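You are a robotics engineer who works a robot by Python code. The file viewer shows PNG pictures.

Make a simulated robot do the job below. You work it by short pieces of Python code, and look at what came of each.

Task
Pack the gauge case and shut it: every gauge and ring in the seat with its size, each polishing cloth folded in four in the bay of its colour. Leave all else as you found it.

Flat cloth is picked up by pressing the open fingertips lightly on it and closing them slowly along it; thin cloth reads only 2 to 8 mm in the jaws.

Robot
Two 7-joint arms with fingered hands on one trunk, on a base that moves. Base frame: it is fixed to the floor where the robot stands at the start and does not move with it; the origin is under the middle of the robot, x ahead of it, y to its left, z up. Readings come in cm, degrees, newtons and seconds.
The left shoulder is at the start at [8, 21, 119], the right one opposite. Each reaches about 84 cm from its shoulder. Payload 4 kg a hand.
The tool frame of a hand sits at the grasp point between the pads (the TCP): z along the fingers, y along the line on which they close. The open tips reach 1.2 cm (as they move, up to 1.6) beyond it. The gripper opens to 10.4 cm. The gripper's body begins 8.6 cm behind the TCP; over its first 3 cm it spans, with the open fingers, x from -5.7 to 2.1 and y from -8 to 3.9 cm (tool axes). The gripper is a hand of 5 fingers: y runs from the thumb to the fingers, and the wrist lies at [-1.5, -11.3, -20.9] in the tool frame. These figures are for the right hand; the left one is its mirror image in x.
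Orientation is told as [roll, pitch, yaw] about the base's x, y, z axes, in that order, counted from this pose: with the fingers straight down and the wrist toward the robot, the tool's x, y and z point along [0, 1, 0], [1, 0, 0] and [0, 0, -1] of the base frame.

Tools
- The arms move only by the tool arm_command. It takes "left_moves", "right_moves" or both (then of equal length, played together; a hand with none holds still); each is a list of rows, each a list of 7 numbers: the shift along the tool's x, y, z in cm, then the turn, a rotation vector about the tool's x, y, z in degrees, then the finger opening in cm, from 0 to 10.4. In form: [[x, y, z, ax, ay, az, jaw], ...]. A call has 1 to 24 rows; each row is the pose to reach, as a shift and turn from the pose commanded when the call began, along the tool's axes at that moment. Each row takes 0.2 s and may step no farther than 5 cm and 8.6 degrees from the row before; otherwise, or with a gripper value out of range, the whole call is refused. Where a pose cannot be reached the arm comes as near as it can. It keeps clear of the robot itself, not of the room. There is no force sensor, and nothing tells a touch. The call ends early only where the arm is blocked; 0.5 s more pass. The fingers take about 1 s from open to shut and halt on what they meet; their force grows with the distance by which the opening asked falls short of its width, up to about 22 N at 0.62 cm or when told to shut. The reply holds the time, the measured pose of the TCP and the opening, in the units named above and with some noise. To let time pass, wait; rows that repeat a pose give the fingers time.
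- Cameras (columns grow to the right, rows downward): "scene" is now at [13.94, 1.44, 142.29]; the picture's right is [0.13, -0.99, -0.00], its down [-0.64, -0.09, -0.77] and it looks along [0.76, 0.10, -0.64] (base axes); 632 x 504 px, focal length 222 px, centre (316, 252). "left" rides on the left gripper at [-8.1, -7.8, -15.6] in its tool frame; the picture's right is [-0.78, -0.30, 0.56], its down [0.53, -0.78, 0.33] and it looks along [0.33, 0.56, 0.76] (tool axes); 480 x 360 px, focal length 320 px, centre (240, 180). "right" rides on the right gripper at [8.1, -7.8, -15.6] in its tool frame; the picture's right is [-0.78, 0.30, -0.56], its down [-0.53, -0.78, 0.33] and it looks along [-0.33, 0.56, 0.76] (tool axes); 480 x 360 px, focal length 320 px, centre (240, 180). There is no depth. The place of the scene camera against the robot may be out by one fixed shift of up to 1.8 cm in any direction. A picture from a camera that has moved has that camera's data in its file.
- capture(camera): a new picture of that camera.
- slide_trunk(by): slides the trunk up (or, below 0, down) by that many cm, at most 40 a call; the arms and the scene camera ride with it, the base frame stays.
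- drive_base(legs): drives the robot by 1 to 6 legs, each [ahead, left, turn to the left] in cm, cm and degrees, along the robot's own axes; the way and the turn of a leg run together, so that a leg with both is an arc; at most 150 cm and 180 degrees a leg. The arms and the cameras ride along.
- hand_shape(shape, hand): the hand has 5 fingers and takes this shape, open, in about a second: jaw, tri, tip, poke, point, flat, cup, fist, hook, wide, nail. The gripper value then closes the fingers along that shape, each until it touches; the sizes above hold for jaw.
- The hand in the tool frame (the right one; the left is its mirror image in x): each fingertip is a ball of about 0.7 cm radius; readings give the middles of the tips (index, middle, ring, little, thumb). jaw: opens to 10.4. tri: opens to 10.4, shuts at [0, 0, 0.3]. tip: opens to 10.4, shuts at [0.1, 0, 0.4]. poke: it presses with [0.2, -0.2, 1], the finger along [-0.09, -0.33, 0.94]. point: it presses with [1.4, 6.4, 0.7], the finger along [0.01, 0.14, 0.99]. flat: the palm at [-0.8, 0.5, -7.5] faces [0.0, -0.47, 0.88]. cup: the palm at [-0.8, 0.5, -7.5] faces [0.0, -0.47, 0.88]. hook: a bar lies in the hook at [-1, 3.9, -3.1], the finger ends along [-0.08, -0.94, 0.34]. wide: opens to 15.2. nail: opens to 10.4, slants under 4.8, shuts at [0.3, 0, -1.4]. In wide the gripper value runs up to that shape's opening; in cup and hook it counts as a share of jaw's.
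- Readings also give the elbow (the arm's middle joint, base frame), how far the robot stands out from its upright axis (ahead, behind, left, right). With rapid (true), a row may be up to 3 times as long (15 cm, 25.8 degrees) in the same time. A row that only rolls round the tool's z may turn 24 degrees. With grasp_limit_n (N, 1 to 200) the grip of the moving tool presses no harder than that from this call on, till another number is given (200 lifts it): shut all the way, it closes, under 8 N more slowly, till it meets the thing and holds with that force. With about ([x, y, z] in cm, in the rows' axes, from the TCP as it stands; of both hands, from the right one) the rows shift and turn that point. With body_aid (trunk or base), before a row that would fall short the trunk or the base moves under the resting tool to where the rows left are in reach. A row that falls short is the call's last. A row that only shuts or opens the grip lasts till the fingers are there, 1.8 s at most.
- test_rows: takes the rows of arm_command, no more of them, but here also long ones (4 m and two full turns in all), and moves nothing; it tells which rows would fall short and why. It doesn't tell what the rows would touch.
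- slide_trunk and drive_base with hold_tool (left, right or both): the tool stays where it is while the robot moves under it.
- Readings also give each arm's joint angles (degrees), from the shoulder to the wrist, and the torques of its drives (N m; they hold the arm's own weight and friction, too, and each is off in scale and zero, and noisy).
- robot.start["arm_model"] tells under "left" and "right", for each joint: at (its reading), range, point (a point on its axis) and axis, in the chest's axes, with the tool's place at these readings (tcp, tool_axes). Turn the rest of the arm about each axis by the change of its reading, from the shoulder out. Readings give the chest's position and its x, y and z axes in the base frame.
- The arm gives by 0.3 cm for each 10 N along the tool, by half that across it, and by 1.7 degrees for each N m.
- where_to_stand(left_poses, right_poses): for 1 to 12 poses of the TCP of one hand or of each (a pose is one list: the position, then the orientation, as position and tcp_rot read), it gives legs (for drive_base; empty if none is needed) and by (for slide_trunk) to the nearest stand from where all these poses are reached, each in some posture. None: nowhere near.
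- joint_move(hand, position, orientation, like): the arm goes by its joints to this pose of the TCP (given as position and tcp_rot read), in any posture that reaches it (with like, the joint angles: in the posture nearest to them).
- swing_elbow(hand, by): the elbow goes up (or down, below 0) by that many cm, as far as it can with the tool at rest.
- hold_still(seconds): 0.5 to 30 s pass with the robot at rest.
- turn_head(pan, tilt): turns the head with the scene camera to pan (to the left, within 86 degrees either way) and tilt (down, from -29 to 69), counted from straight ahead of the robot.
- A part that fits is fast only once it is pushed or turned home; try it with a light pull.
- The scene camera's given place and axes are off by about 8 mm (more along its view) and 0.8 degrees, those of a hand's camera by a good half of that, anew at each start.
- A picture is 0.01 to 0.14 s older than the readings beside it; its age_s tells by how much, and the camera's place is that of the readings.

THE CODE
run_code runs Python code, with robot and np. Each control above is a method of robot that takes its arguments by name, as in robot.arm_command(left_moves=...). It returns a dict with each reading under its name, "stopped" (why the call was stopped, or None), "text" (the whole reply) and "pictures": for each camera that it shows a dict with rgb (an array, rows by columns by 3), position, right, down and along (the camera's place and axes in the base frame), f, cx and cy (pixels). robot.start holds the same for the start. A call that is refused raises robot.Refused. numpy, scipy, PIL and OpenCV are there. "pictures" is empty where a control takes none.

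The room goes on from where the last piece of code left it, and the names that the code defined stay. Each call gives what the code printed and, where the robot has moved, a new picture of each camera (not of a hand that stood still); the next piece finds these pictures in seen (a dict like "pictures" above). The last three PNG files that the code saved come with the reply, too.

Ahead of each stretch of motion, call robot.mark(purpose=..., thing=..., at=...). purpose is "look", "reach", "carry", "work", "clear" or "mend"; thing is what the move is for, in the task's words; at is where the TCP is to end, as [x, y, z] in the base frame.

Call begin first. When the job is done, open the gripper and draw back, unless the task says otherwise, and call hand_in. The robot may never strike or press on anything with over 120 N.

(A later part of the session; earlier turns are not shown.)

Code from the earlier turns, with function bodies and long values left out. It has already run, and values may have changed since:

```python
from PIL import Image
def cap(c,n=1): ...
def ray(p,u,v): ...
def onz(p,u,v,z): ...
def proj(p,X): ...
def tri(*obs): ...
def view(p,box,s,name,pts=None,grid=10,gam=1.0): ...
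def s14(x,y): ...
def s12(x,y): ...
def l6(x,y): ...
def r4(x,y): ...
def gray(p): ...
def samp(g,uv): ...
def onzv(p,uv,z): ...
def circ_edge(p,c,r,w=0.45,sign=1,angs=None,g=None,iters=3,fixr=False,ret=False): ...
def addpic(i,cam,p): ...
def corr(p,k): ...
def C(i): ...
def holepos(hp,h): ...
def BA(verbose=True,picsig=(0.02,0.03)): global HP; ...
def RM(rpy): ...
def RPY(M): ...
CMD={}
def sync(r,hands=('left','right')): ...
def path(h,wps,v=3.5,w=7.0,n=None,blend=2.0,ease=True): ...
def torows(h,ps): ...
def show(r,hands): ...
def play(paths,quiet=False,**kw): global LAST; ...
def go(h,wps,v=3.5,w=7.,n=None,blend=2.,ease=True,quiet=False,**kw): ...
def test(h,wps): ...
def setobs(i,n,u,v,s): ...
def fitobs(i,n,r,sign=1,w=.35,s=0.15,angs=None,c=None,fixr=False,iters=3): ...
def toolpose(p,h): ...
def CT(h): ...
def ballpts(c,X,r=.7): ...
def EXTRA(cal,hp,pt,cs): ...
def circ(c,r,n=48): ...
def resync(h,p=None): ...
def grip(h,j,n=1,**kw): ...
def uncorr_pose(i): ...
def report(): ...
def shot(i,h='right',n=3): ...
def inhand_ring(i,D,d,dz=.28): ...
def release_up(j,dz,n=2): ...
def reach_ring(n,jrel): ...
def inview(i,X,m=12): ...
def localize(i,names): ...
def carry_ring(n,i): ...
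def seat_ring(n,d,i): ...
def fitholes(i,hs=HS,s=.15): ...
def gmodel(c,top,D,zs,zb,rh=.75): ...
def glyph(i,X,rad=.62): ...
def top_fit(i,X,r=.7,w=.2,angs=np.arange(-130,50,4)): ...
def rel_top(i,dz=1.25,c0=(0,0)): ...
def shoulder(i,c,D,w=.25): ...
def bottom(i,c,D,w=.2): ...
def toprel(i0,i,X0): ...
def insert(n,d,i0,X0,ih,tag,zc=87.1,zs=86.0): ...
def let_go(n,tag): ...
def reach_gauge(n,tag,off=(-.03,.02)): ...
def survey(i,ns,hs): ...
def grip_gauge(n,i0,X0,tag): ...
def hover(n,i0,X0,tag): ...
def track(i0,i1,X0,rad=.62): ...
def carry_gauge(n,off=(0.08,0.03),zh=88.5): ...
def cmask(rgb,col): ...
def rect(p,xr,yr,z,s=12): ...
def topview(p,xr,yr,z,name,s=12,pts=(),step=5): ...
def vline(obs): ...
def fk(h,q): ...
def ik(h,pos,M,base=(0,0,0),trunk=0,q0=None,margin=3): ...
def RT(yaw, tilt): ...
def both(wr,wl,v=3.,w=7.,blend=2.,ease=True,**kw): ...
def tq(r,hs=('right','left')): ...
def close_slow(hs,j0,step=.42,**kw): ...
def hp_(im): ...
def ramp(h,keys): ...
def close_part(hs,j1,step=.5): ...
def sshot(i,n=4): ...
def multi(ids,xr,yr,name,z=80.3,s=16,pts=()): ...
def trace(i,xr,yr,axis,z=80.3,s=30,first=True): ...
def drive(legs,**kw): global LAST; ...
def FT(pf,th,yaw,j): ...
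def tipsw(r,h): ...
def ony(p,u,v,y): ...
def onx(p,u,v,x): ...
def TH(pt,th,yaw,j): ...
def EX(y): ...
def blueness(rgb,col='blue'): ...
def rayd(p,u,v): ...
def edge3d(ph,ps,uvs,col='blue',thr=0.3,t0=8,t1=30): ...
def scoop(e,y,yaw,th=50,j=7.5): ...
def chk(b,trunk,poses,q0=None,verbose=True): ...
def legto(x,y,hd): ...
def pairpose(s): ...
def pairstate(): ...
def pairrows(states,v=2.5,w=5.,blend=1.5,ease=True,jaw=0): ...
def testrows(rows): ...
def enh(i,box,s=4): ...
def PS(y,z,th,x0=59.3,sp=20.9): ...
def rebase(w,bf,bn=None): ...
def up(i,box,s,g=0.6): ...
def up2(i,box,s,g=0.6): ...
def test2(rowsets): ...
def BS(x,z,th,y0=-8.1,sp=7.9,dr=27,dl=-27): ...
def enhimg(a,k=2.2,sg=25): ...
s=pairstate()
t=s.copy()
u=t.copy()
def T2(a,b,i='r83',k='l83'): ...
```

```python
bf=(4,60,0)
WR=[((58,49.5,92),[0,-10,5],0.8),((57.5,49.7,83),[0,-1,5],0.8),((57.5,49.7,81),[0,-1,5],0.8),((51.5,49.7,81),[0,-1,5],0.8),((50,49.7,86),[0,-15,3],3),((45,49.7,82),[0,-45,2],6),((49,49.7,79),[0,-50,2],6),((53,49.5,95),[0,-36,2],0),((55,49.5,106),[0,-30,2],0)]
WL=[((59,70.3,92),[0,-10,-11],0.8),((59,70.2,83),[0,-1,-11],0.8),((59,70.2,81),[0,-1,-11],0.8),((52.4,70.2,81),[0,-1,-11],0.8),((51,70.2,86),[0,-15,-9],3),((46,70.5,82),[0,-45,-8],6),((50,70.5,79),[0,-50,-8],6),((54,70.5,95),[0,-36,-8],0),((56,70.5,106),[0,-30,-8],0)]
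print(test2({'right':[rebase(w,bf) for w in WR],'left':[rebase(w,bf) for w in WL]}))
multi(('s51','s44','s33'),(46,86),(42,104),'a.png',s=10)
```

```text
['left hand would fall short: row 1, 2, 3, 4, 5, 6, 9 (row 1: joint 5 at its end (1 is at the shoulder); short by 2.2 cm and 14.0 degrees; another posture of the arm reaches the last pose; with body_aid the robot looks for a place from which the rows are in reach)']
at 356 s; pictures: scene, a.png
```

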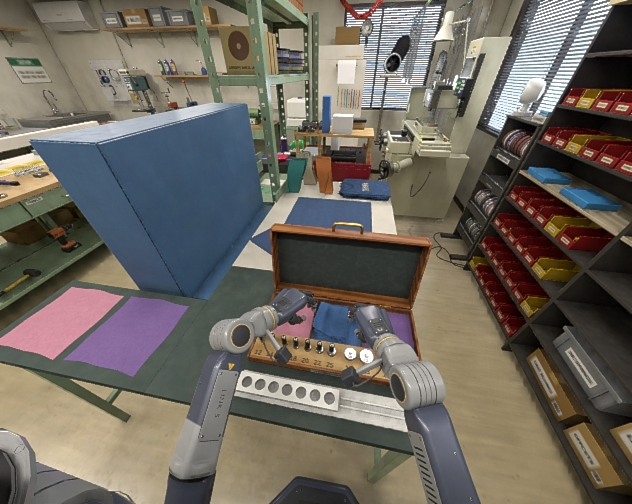

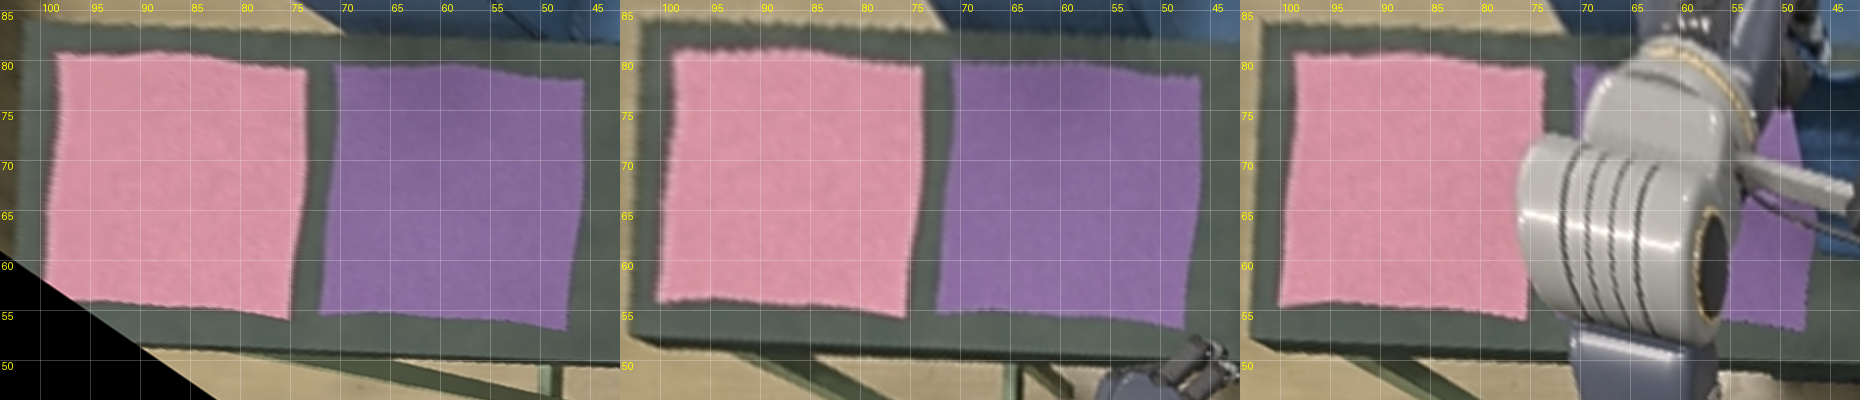

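```python
robot.mark(purpose='reach',thing='purple polishing cloth',at=[58.8,70.2,88])
r=drive([legto(4,60,0)])
e,ql,_=ik('left',(58.8,70.4,90),[0,-8,-11],tuple(r['robot x, y, heading']),5,[-9,12,-4,100,-2,-66,3]); print(e,ql.round(0))
r=robot.joint_move(hand='left',position=[58.8,70.4,90],orientation=[0,-8,-11],like=[float(v) for v in ql]); LAST=r; print(r['stopped']); sync(r,['left']); show(r,['left'])
```

```text
drive [19.54 -8.57  0.  ] -> [4.34, 60.08, 0.2] None
right [53.77, 54.4, 94.29] [-0.1, -30.1, 21.0] 2.1
left [55.88, 68.38, 94.3] [-0.3, -30.2, -32.6] 2.37
6.791143391585547e-05 [ -8.  18.  -4.  97.   0. -70.   1.]
None
left [58.74, 70.47, 90.01] [0.0, -7.9, -11.1] w 2.38 | cmd [58.74 70.47 90.01] [  0.   -7.9 -11.1] q [-8.2, 16.9, -3.0, 98.2, 0.7, -70.1, 0.2]
at 364 s; pictures: scene, right, left
```

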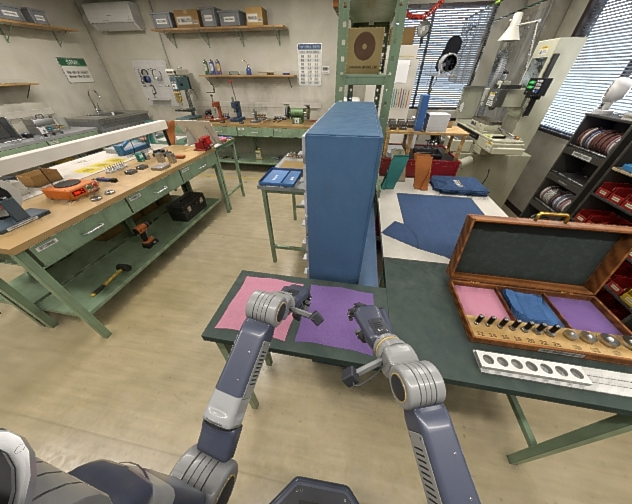

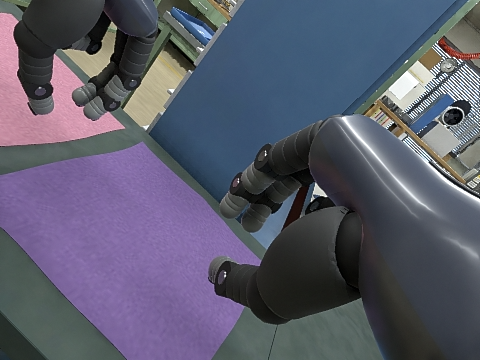

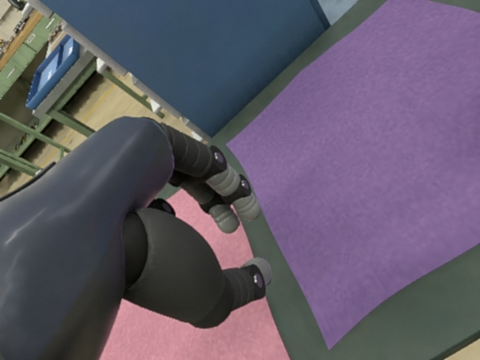

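```python
robot.mark(purpose='reach',thing='purple polishing cloth',at=[57.5,49.5,81])
r=both([((56.5,50,88),[0,-8,8],0.8),((57.5,49.5,82.6),[0,-1,5],0.8)],[((58.9,70.1,82.6),[0,-1,-11],0.8)],v=2.8,w=7.5)
shot('r84','right'); shot('l84','left'); tq(r)
def hv(ir,il,xr,yc,z=80.15,s=36,w=18):
    a=np.array(topview(C(ir),xr,(yc[0]-w/2,yc[0]+w/2),z,None,s=s,step=1)); b=np.array(topview(C(il),xr,(yc[1]-w/2,yc[1]+w/2),z,None,s=s,step=1))
    Image.fromarray(np.hstack([b,a])).save('a.png')
hv('r84','l84',(46,62),(52,68))
```

```text
right [57.4, 49.45, 82.7] [0.0, -1.0, 5.0] w 0.82 | cmd [57.5 49.5 82.6] [-0. -1.  5.] q [-5.9, 14.4, -9.7, 89.5, -4.7, -66.3, 11.4]
left [58.87, 70.08, 82.53] [0.0, -1.4, -11.0] w 0.73 | cmd [58.9 70.1 82.6] [  0.  -1. -11.] q [-8.8, 16.8, -3.3, 86.0, 0.0, -64.4, 1.4]
r84 cam-cmd [-0.01  0.07  0.14] read-cmd [-0.1  -0.05  0.1 ] [ 0.01 -1.14  5.19]
l84 cam-cmd [ 0.17 -0.06 -0.06] read-cmd [-0.03 -0.02 -0.07] [  0.03  -1.36 -10.87]
right tq [-0.86, 9.8, 0.3, 7.91, -0.32, 0.83, 0.14] tips [[0.9, 1.04, 0.27], [-0.96, 1.0, 0.41], [0.07, -1.2, 0.3]]
left tq [-0.21, 8.41, 0.15, 6.79, -0.07, 0.84, 0.05] tips [[-0.83, 0.94, 0.33], [0.91, 0.98, 0.26], [-0.09, -0.6, 0.16]]
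at 366 s; pictures: scene, right, left, a.png
```

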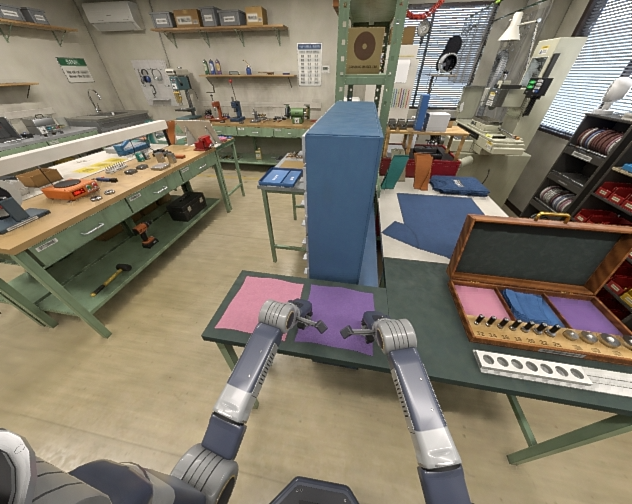

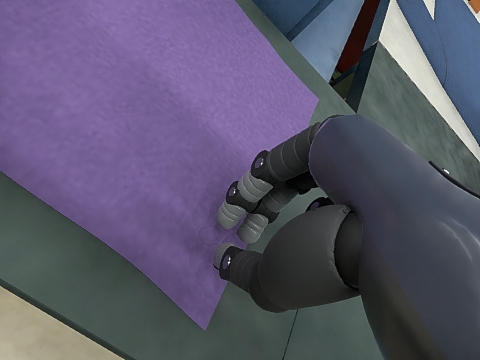

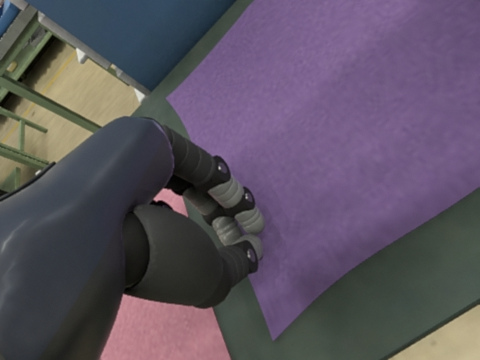

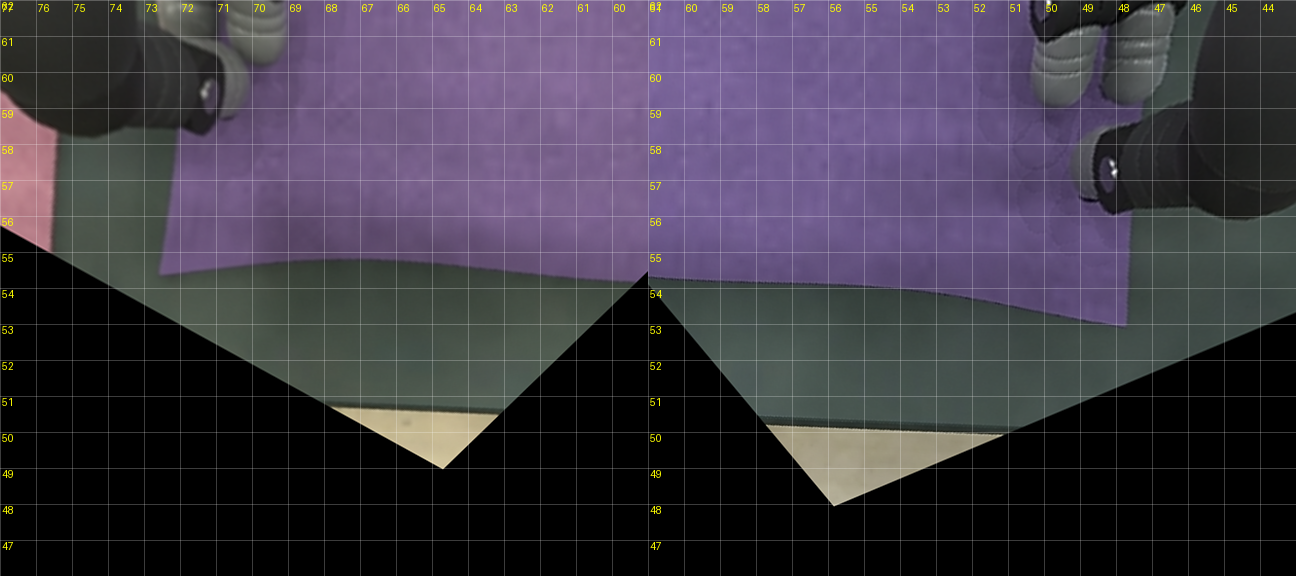

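```python
r=play({'right':ramp('right',[((57.7,49.6,80.88),None,None,3)]),'left':ramp('left',[((59.1,70.3,80.95),None,None,3)])},quiet=True); tq(r)
robot.mark(purpose='work',thing='purple polishing cloth',at=[51.9,49.8,80.9])
r=play({'right':ramp('right',[((51.9,49.8,80.88),None,None,7)]),'left':ramp('left',[((52.7,70.55,80.95),None,None,7)])}); tq(r)
print(tipsw(r,'right'),tipsw(r,'left'))
shot('r85','right'); shot('l85','left'); hv('r85','l85',(44,60),(52,68))
```

```text
right tq [-1.0, 8.76, 0.37, 5.19, -0.19, 0.47, 0.11] tips [[0.95, 1.06, 0.42], [-0.93, 1.04, 0.43], [-0.04, -1.18, 0.29]]
left tq [-0.79, 6.97, -0.06, 4.16, -0.21, 0.34, 0.04] tips [[-0.81, 1.1, 0.37], [0.84, 1.11, 0.38], [0.08, -1.05, 0.3]]
right [52.02, 49.76, 81.22] [0.2, -1.4, 5.0] w 0.98 | cmd [51.9  49.8  80.88] [-0. -1.  5.] q [-6.9, 3.7, -10.6, 98.0, -7.9, -64.1, 13.7]
left [52.92, 70.58, 81.24] [-0.1, -1.5, -10.8] w 0.82 | cmd [52.7  70.55 80.95] [ -0.  -1. -11.] q [-9.3, 5.0, -3.9, 96.6, -1.3, -62.9, 2.7]
right tq [-1.51, 4.89, -0.42, 5.45, -0.13, -0.35, 0.1] tips [[0.95, 1.06, 0.42], [-0.93, 1.04, 0.43], [-0.04, -1.18, 0.29]]
left tq [-0.72, 3.66, -0.09, 4.25, -0.16, -0.18, -0.02] tips [[-0.81, 1.1, 0.37], [0.84, 1.11, 0.38], [-0.01, -1.26, 0.32]]
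[[53.   50.8  80.83]
 [53.15 48.93 80.81]
 [50.86 49.62 80.9 ]] [[53.86 69.58 80.9 ]
 [54.18 71.19 80.89]
 [51.69 70.8  80.89]]
r85 cam-cmd [ 0.15 -0.06  0.32] read-cmd [ 0.12 -0.04  0.34] [-0.02 -1.51  5.08]
l85 cam-cmd [ 0.33 -0.13  0.35] read-cmd [0.22 0.03 0.29] [ -0.07  -1.45 -10.87]
at 369 s; pictures: scene, right, left, a.png
```

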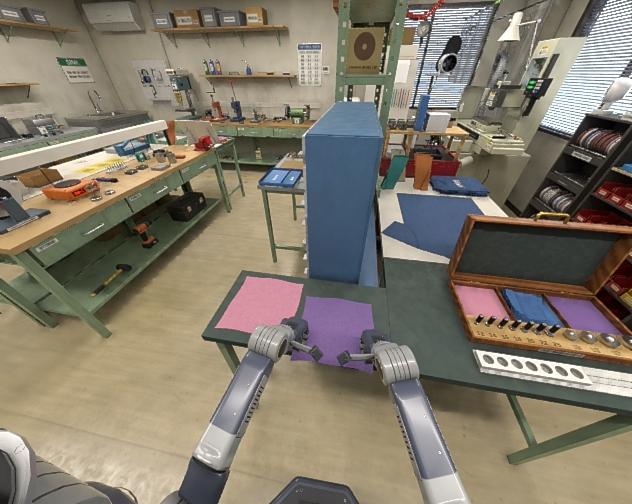

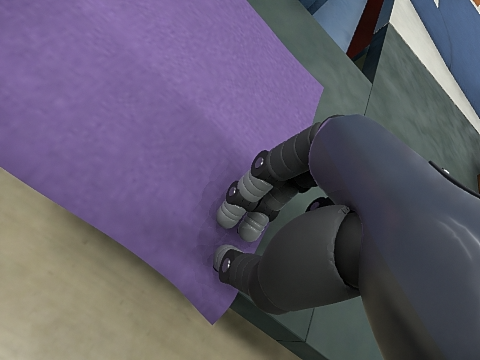

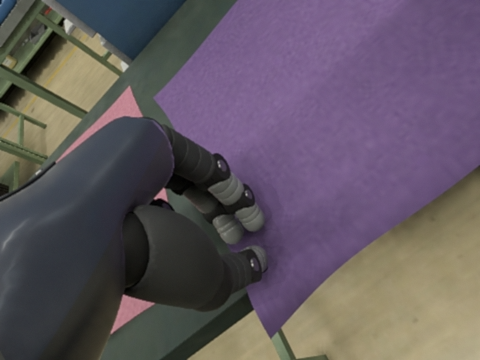

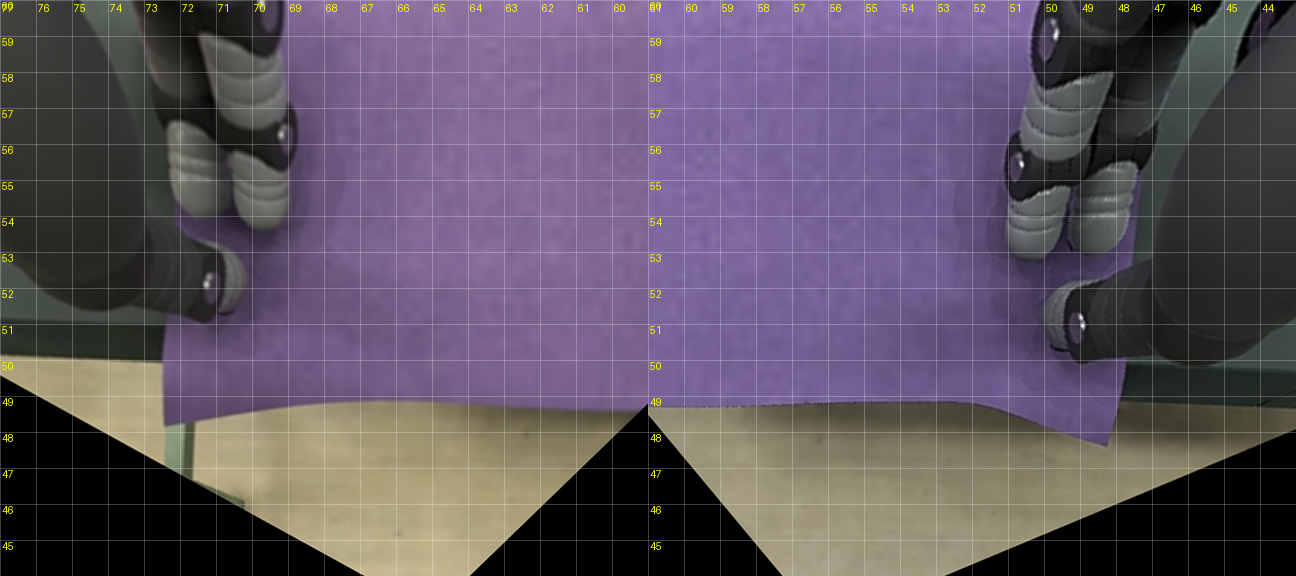

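```python
def EX(y): return 47.9+0.043*y
def preswing(h,y,yaw0,yaw,th=50,j=6.0,zt=76.7):
    p=CMD[h][0]; e=EX(y)
    return [((p[0]-0.3,p[1],84.0),[0,-4,yaw0],1.5),FT((e-0.5,y,86.5),28,yaw,4.5),TH((e-4.6,y,zt+1.2),th-3,yaw,j),TH((e-3.2,y,zt),th,yaw,j),TH((e-0.9,y,zt),th,yaw,j)]
wr=preswing('right',49.7,5,2); wl=preswing('left',70.7,-11,-8)
robot.mark(purpose='reach',thing='purple polishing cloth',at=list(wr[-1][0].round(1)))
r=both(wr,wl,v=2.8,w=7,blend=1.2)
print(tipsw(r,'right'),tipsw(r,'left'))
shot('r86','right'); shot('l86','left')
```

```text
right [51.19, 49.78, 79.86] [0.6, -50.0, 1.4] w 5.76 | cmd [51.32 49.78 79.77] [ -0. -50.   2.] q [-39.6, -16.1, 6.4, 80.5, -120.4, -37.3, 130.6]
left [52.05, 70.24, 79.61] [0.2, -49.8, -7.9] w 5.9 | cmd [52.21 70.4  79.77] [  0. -50.  -8.] q [31.3, -20.5, -29.4, 80.5, -26.2, 24.7, 13.3]
[[53.74 50.73 82.38]
 [53.97 48.92 82.37]
 [48.98 49.78 76.79]] [[54.54 68.95 82.17]
 [54.74 70.74 82.12]
 [49.88 70.58 76.62]]
r86 cam-cmd [0.02 0.04 0.07] read-cmd [-0.13  0.    0.09] [  0.45 -50.13   1.49]
l86 cam-cmd [ 0.04 -0.17 -0.12] read-cmd [-0.16 -0.16 -0.16] [  0.26 -49.87  -8.04]
at 373 s; pictures: scene, right, left
```

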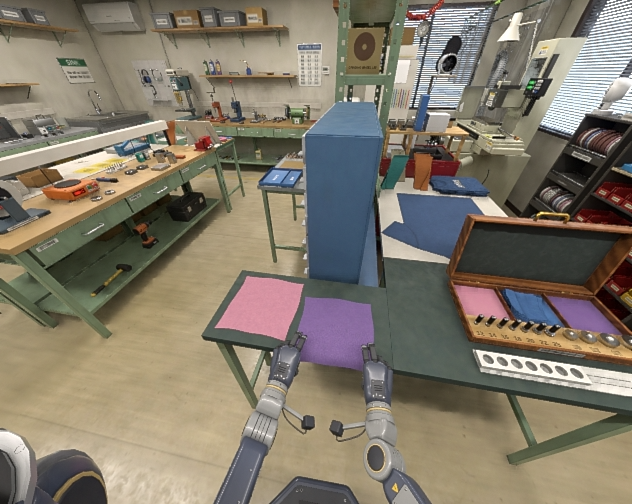

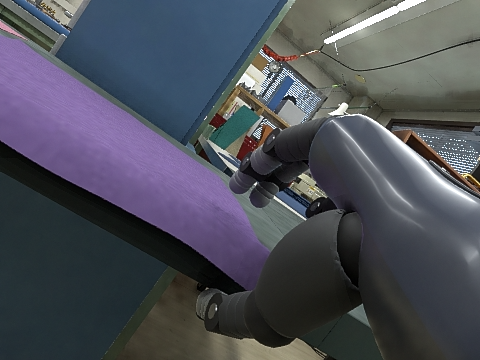

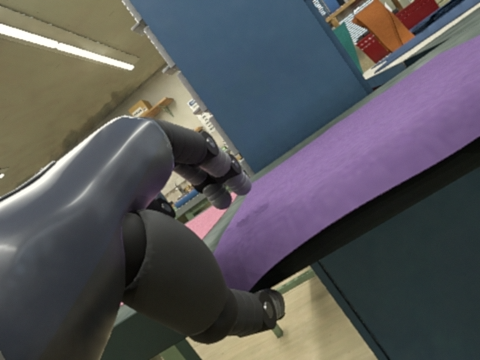

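```python
def closeup(y,yaw,th=50,d=0.75):
    e=EX(y); return [TH((e-d,y,78.4),th,yaw,5.2)+(3,),TH((e-d,y,79.8),th,yaw,2.8)+(3,),TH((e-d-0.05,y,80.15),th,yaw,0)+(5,),(None,None,0,1)]
r=play({'right':ramp('right',closeup(49.6,2)),'left':ramp('left',closeup(70.8,-8))})
print(tipsw(r,'right'),tipsw(r,'left'))
shot('r87','right'); shot('l87','left')
Image.fromarray((255*(np.hstack([C('l87')['rgb'],C('r87')['rgb']])/255.)**0.6).astype(np.uint8)).resize((1920,720),Image.BICUBIC).save('b.png')
```

```text
right [49.34, 49.54, 81.13] [0.6, -50.0, 1.3] w 0.01 | cmd [49.49 49.61 80.93] [ -0. -50.   2.] q [-39.0, -19.9, 3.8, 85.3, -117.6, -38.5, 127.5]
left [50.35, 70.57, 80.94] [0.3, -50.0, -7.9] w 0.0 | cmd [50.4  70.76 80.93] [  0. -50.  -8.] q [26.7, -24.0, -24.4, 85.3, -28.5, 24.4, 15.7]
[[49.53 50.46 80.96]
 [50.07 48.77 81.06]
 [48.98 49.56 79.93]] [[50.84 69.5  80.84]
 [51.08 71.33 80.84]
 [50.01 70.59 79.82]]
r87 cam-cmd [0.01 0.03 0.18] read-cmd [-0.15 -0.07  0.2 ] [  0.44 -50.14   1.4 ]
l87 cam-cmd [ 0.3  -0.06  0.2 ] read-cmd [-0.05 -0.19  0.01] [  0.15 -50.22  -7.89]
at 376 s; pictures: scene, right, left, b.png
```

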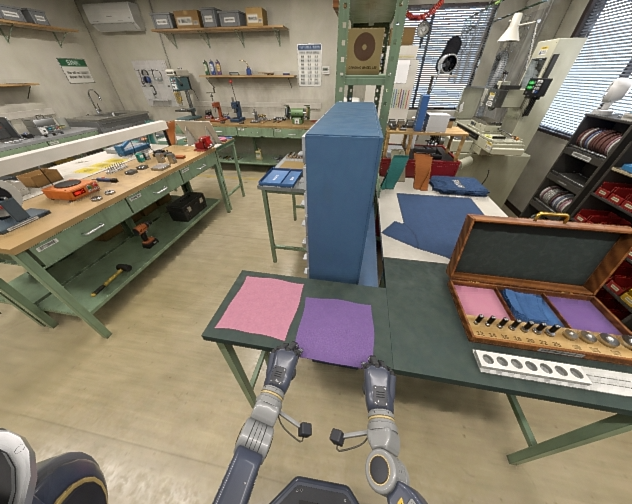

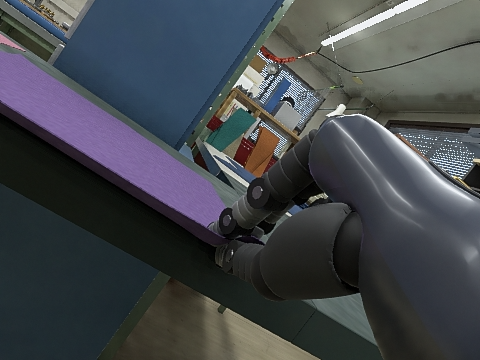

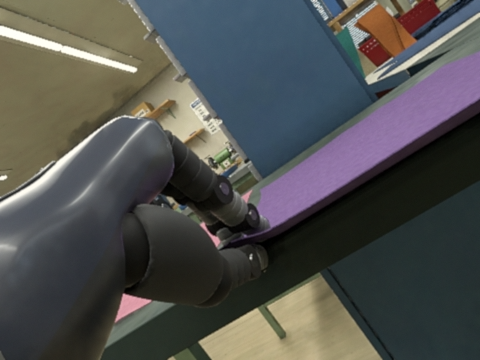

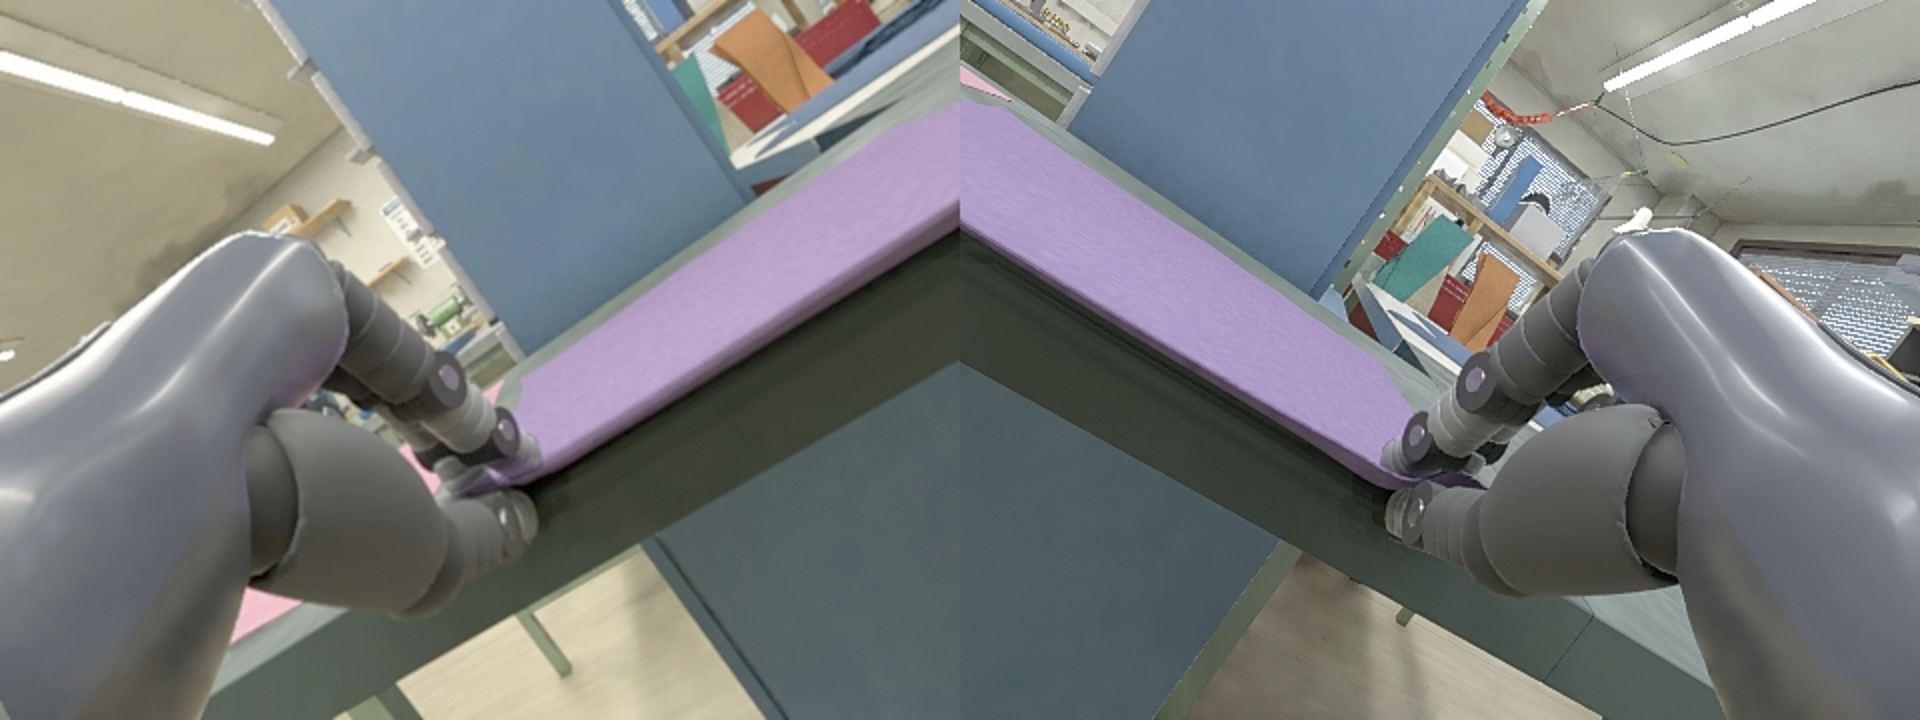

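```python
robot.mark(purpose='work',thing='purple polishing cloth',at=[56.3,49.6,107.5])
r=both([((50.0,49.65,84.5),[0,-46,2],0),((54.3,49.65,95),[0,-36,2],0),((56.3,49.65,107.5),[0,-30,2],0)],
       [((50.9,70.7,84.5),[0,-46,-8],0),((55.2,70.7,95),[0,-36,-8],0),((57.2,70.7,107.5),[0,-30,-8],0)],v=2.3,blend=2)
shot('r88','right'); shot('l88','left'); sshot('s52')
view(C('s52'),(240,240,440,390),6,'c.png',grid=20)
```

```text
right [56.22, 49.65, 107.68] [0.2, -30.2, 2.0] w 0.01 | cmd [ 56.3   49.65 107.5 ] [ -0. -30.   2.] q [-26.9, 19.6, 7.3, 123.1, -17.9, -76.2, 9.3]
left [57.14, 70.65, 107.44] [-0.3, -30.2, -7.9] w 0.0 | cmd [ 57.2  70.7 107.5] [  0. -30.  -8.] q [-14.0, 19.7, 0.7, 122.1, -5.1, -74.5, 3.3]
r88 cam-cmd [0.01 0.16 0.22] read-cmd [-0.08  0.    0.18] [  0.17 -30.42   1.98]
l88 cam-cmd [ 0.07 -0.   -0.12] read-cmd [-0.06 -0.05 -0.06] [ -0.16 -30.41  -7.88]
at 380 s; pictures: scene, right, left, c.png
```

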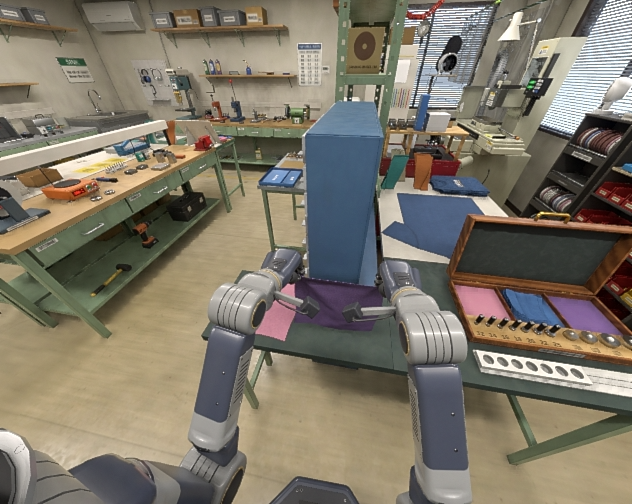

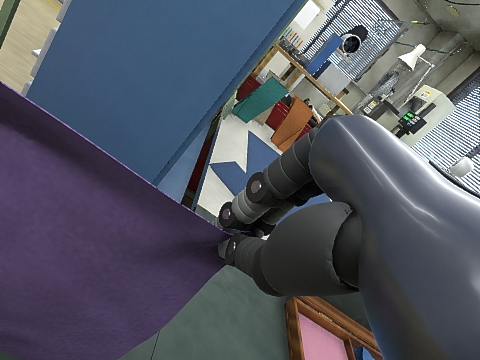

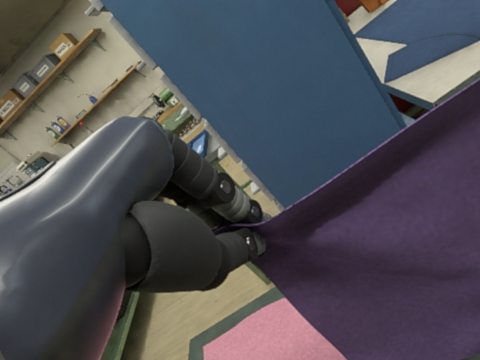

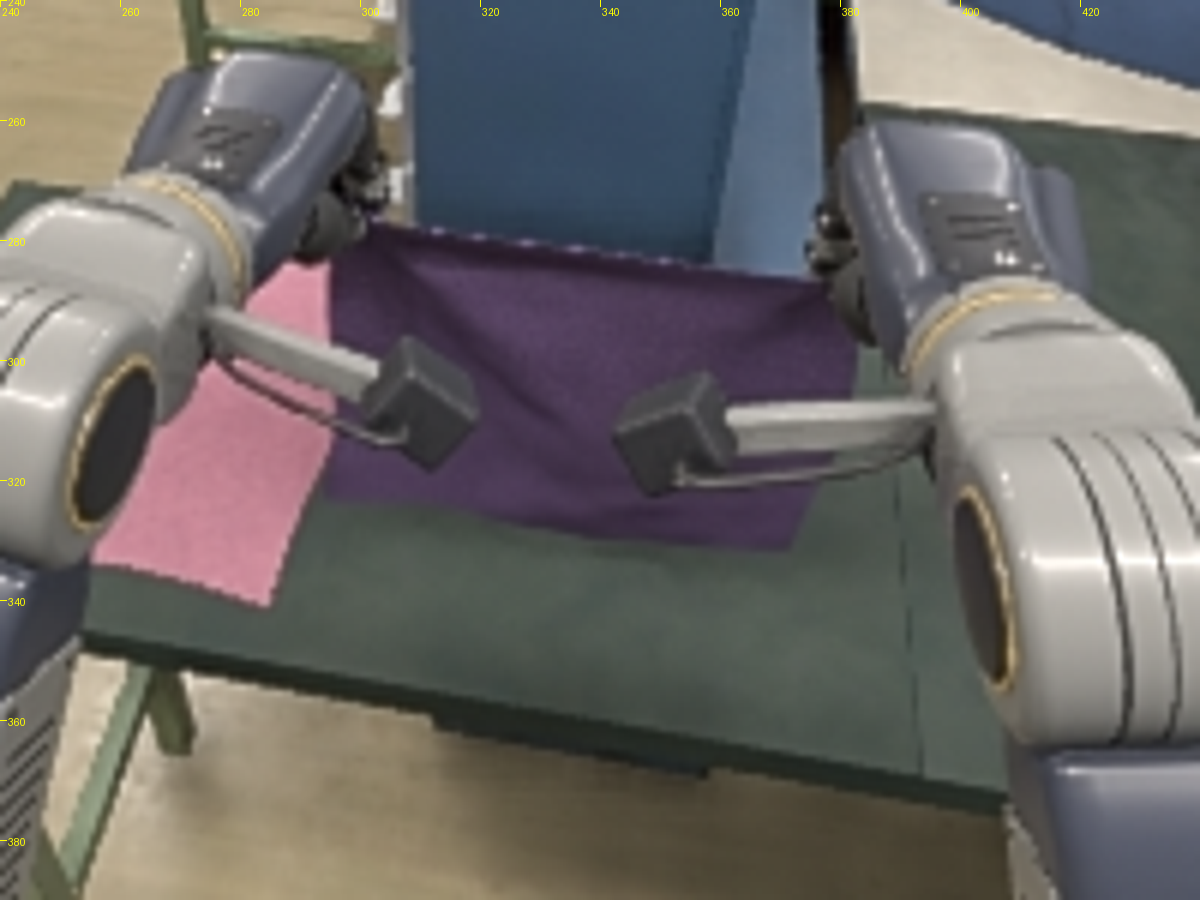

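```python
robot.mark(purpose='work',thing='purple polishing cloth',at=[70.6,43,91.1])
r=drive([legto(18,-8,55)])
def PS(y,z,th,x0=59.5,sp=20.95,a=87.6,dl=-12): return [x0+0.043*(y-27),y,z,a,th,3.4,dl,sp]
rows=pairrows([PS(26.5,107,30),PS(26.5,104.4,30)],v=2.4,blend=1.0)
r=play(rows,quiet=True)
sshot('s53',2)
rows=pairrows([PS(30.3,101.6,29),PS(34.7,98.3,28),PS(38.5,95.3,27),PS(41.5,92.8,26),PS(43.5,91.1,25)],v=1.8,blend=1.0)
r=play(rows)
shot('r89','right',2); shot('l89','left',2); sshot('s54',4)
view(C('s54'),(310,260,420,360),10,'c.png',grid=10,gam=0.8)
multi(('s53','s54'),(42,78),(20,50),'a.png',s=20)
```

```text
drive [ 4.33 60.08  0.2 ] -> [18.46, -7.89, 55.5] None
right [56.04, 28.98, 107.66] [0.4, -30.2, 57.3] 0.01
left [39.47, 41.82, 107.58] [0.2, -30.1, 47.4] 0.0
right [70.74, 43.14, 91.0] [0.0, -25.1, 90.9] w 0.01 | cmd [70.68 43.06 91.1 ] [  0. -25.  91.] q [-0.9, 44.2, 16.2, 51.3, 40.6, -55.6, -62.5]
left [49.77, 43.81, 91.19] [0.1, -25.3, 75.6] w 0.0 | cmd [49.74 43.94 91.1 ] [  0.  -25.   75.6] q [-28.9, 27.2, -8.1, 76.4, -49.3, -68.8, 61.2]
r89 cam-cmd [ 0.04  0.13 -0.01] read-cmd [ 0.06  0.08 -0.1 ] [ -0.   -25.22  91.01]
l89 cam-cmd [ 0.27 -0.19  0.03] read-cmd [ 0.03 -0.13  0.09] [  0.28 -25.41  75.56]
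at 391 s; pictures: scene, right, left, c.png, a.png
```

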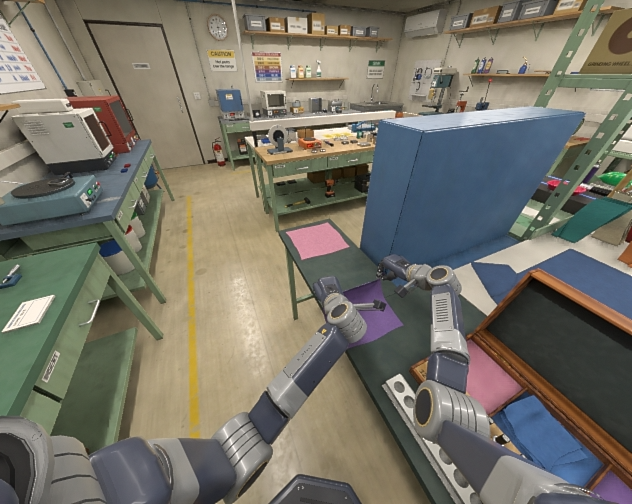

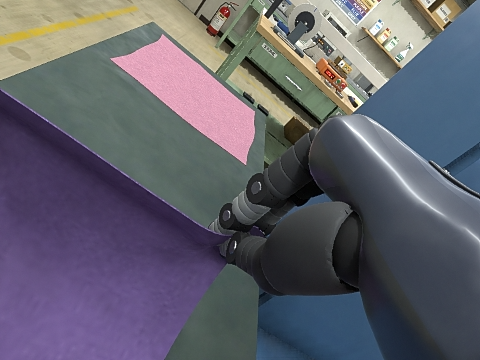

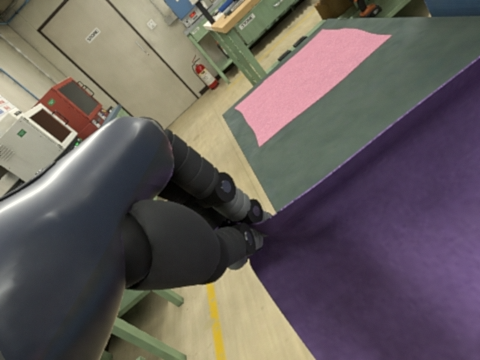

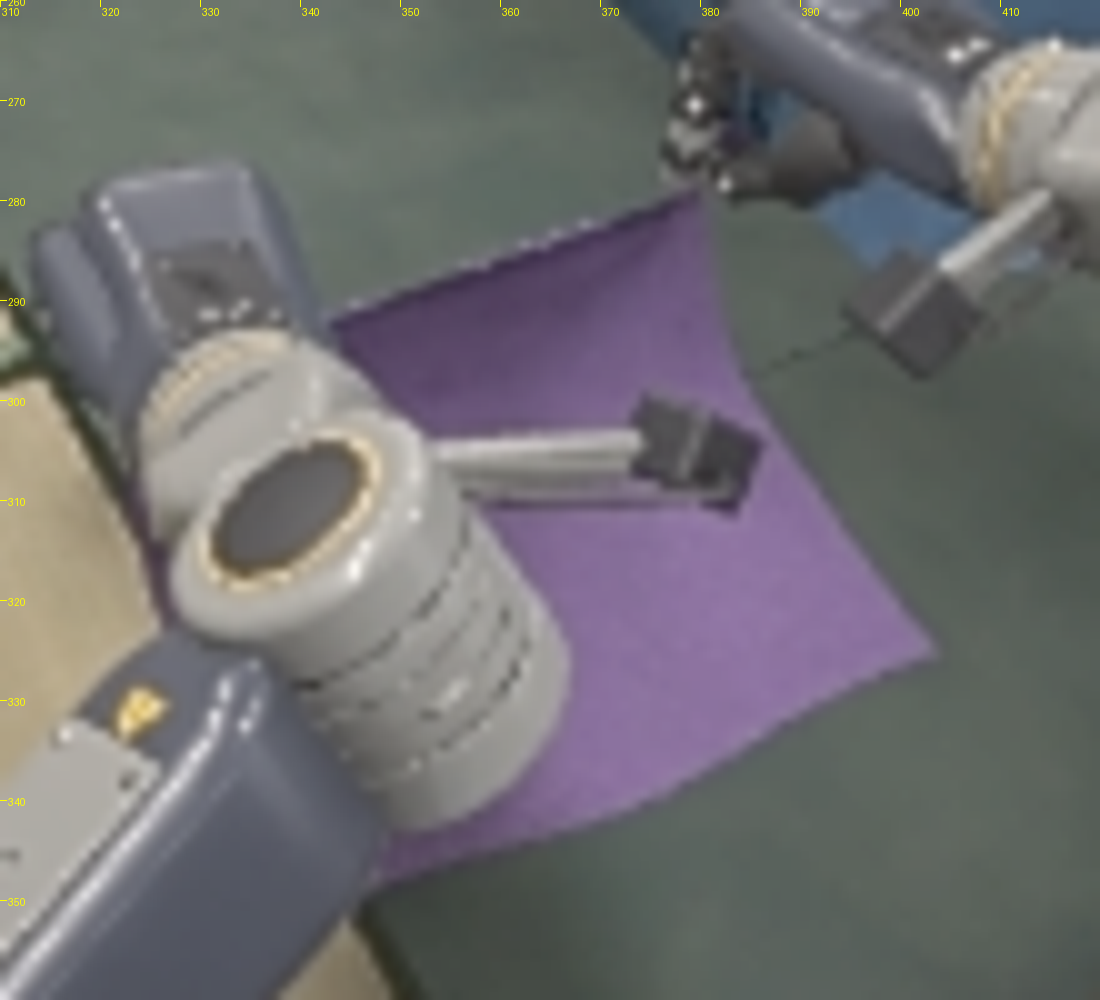

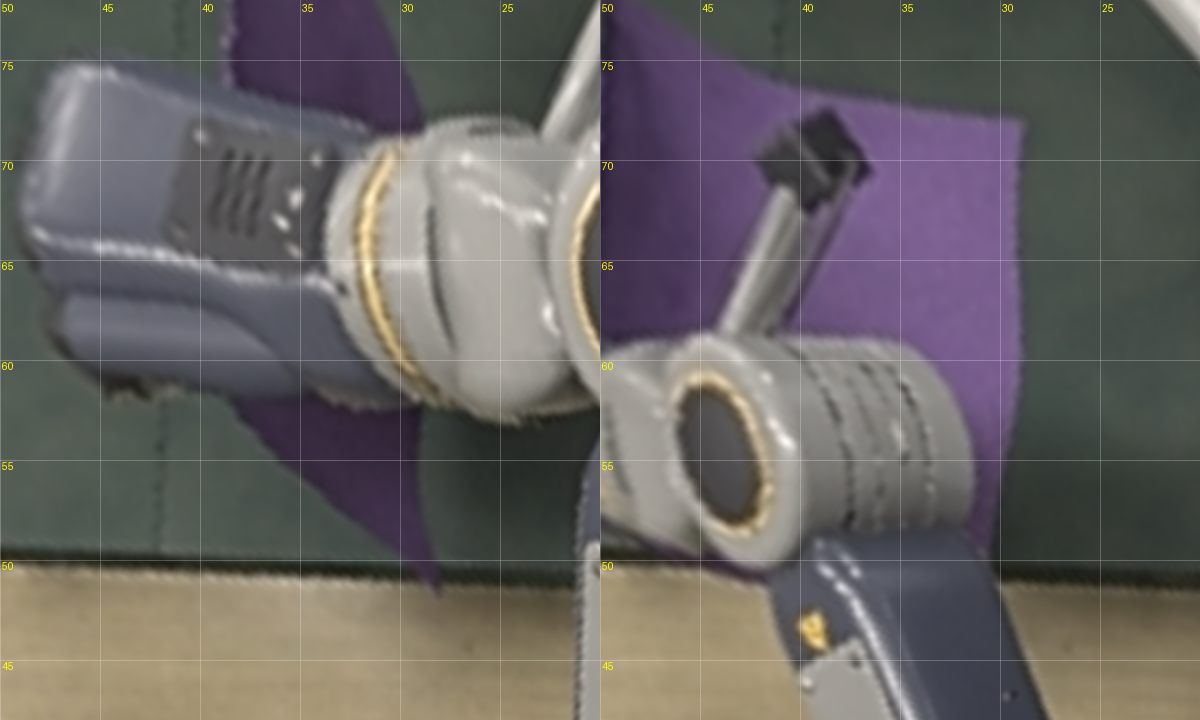

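```python
robot.mark(purpose='work',thing='purple polishing cloth',at=[70,30,83])
r=play(pairrows([PS(40.3,90.8,26),PS(34.2,87.6,32,a=87),PS(31.6,84.6,37,59.45,a=86.5),PS(30.7,83.0,40,59.4,a=86.3)],v=1.7,blend=1.3))
shot('r90','right',2); shot('l90','left',2); sshot('s55',3)
multi(('s55','r90','l90'),(42,78),(22,50),'a.png',s=18)
Image.fromarray((255*(np.hstack([C('l90')['rgb'],C('r90')['rgb']])/255.)**0.6).astype(np.uint8)).resize((1920,720),Image.BICUBIC).save('b.png')
```

```text
right [70.05, 29.96, 82.96] [-0.2, -39.8, 89.9] w 0.01 | cmd [70.01 30.02 83.  ] [ -0.  -40.   89.7] q [4.3, 19.5, 25.6, 62.3, 72.0, -60.1, -94.2]
left [49.14, 31.02, 83.07] [0.1, -40.4, 74.1] w 0.0 | cmd [49.11 31.38 83.  ] [  0.  -40.   74.3] q [-42.5, 15.9, -19.3, 65.5, -73.8, -77.3, 96.9]
r90 cam-cmd [-0.07  0.07  0.05] read-cmd [ 0.04 -0.06 -0.04] [ -0.38 -39.82  89.97]
l90 cam-cmd [ 0.17 -0.1   0.17] read-cmd [ 0.03 -0.36  0.07] [  0.23 -40.36  73.96]
at 394 s; pictures: scene, right, left, a.png, b.png
```

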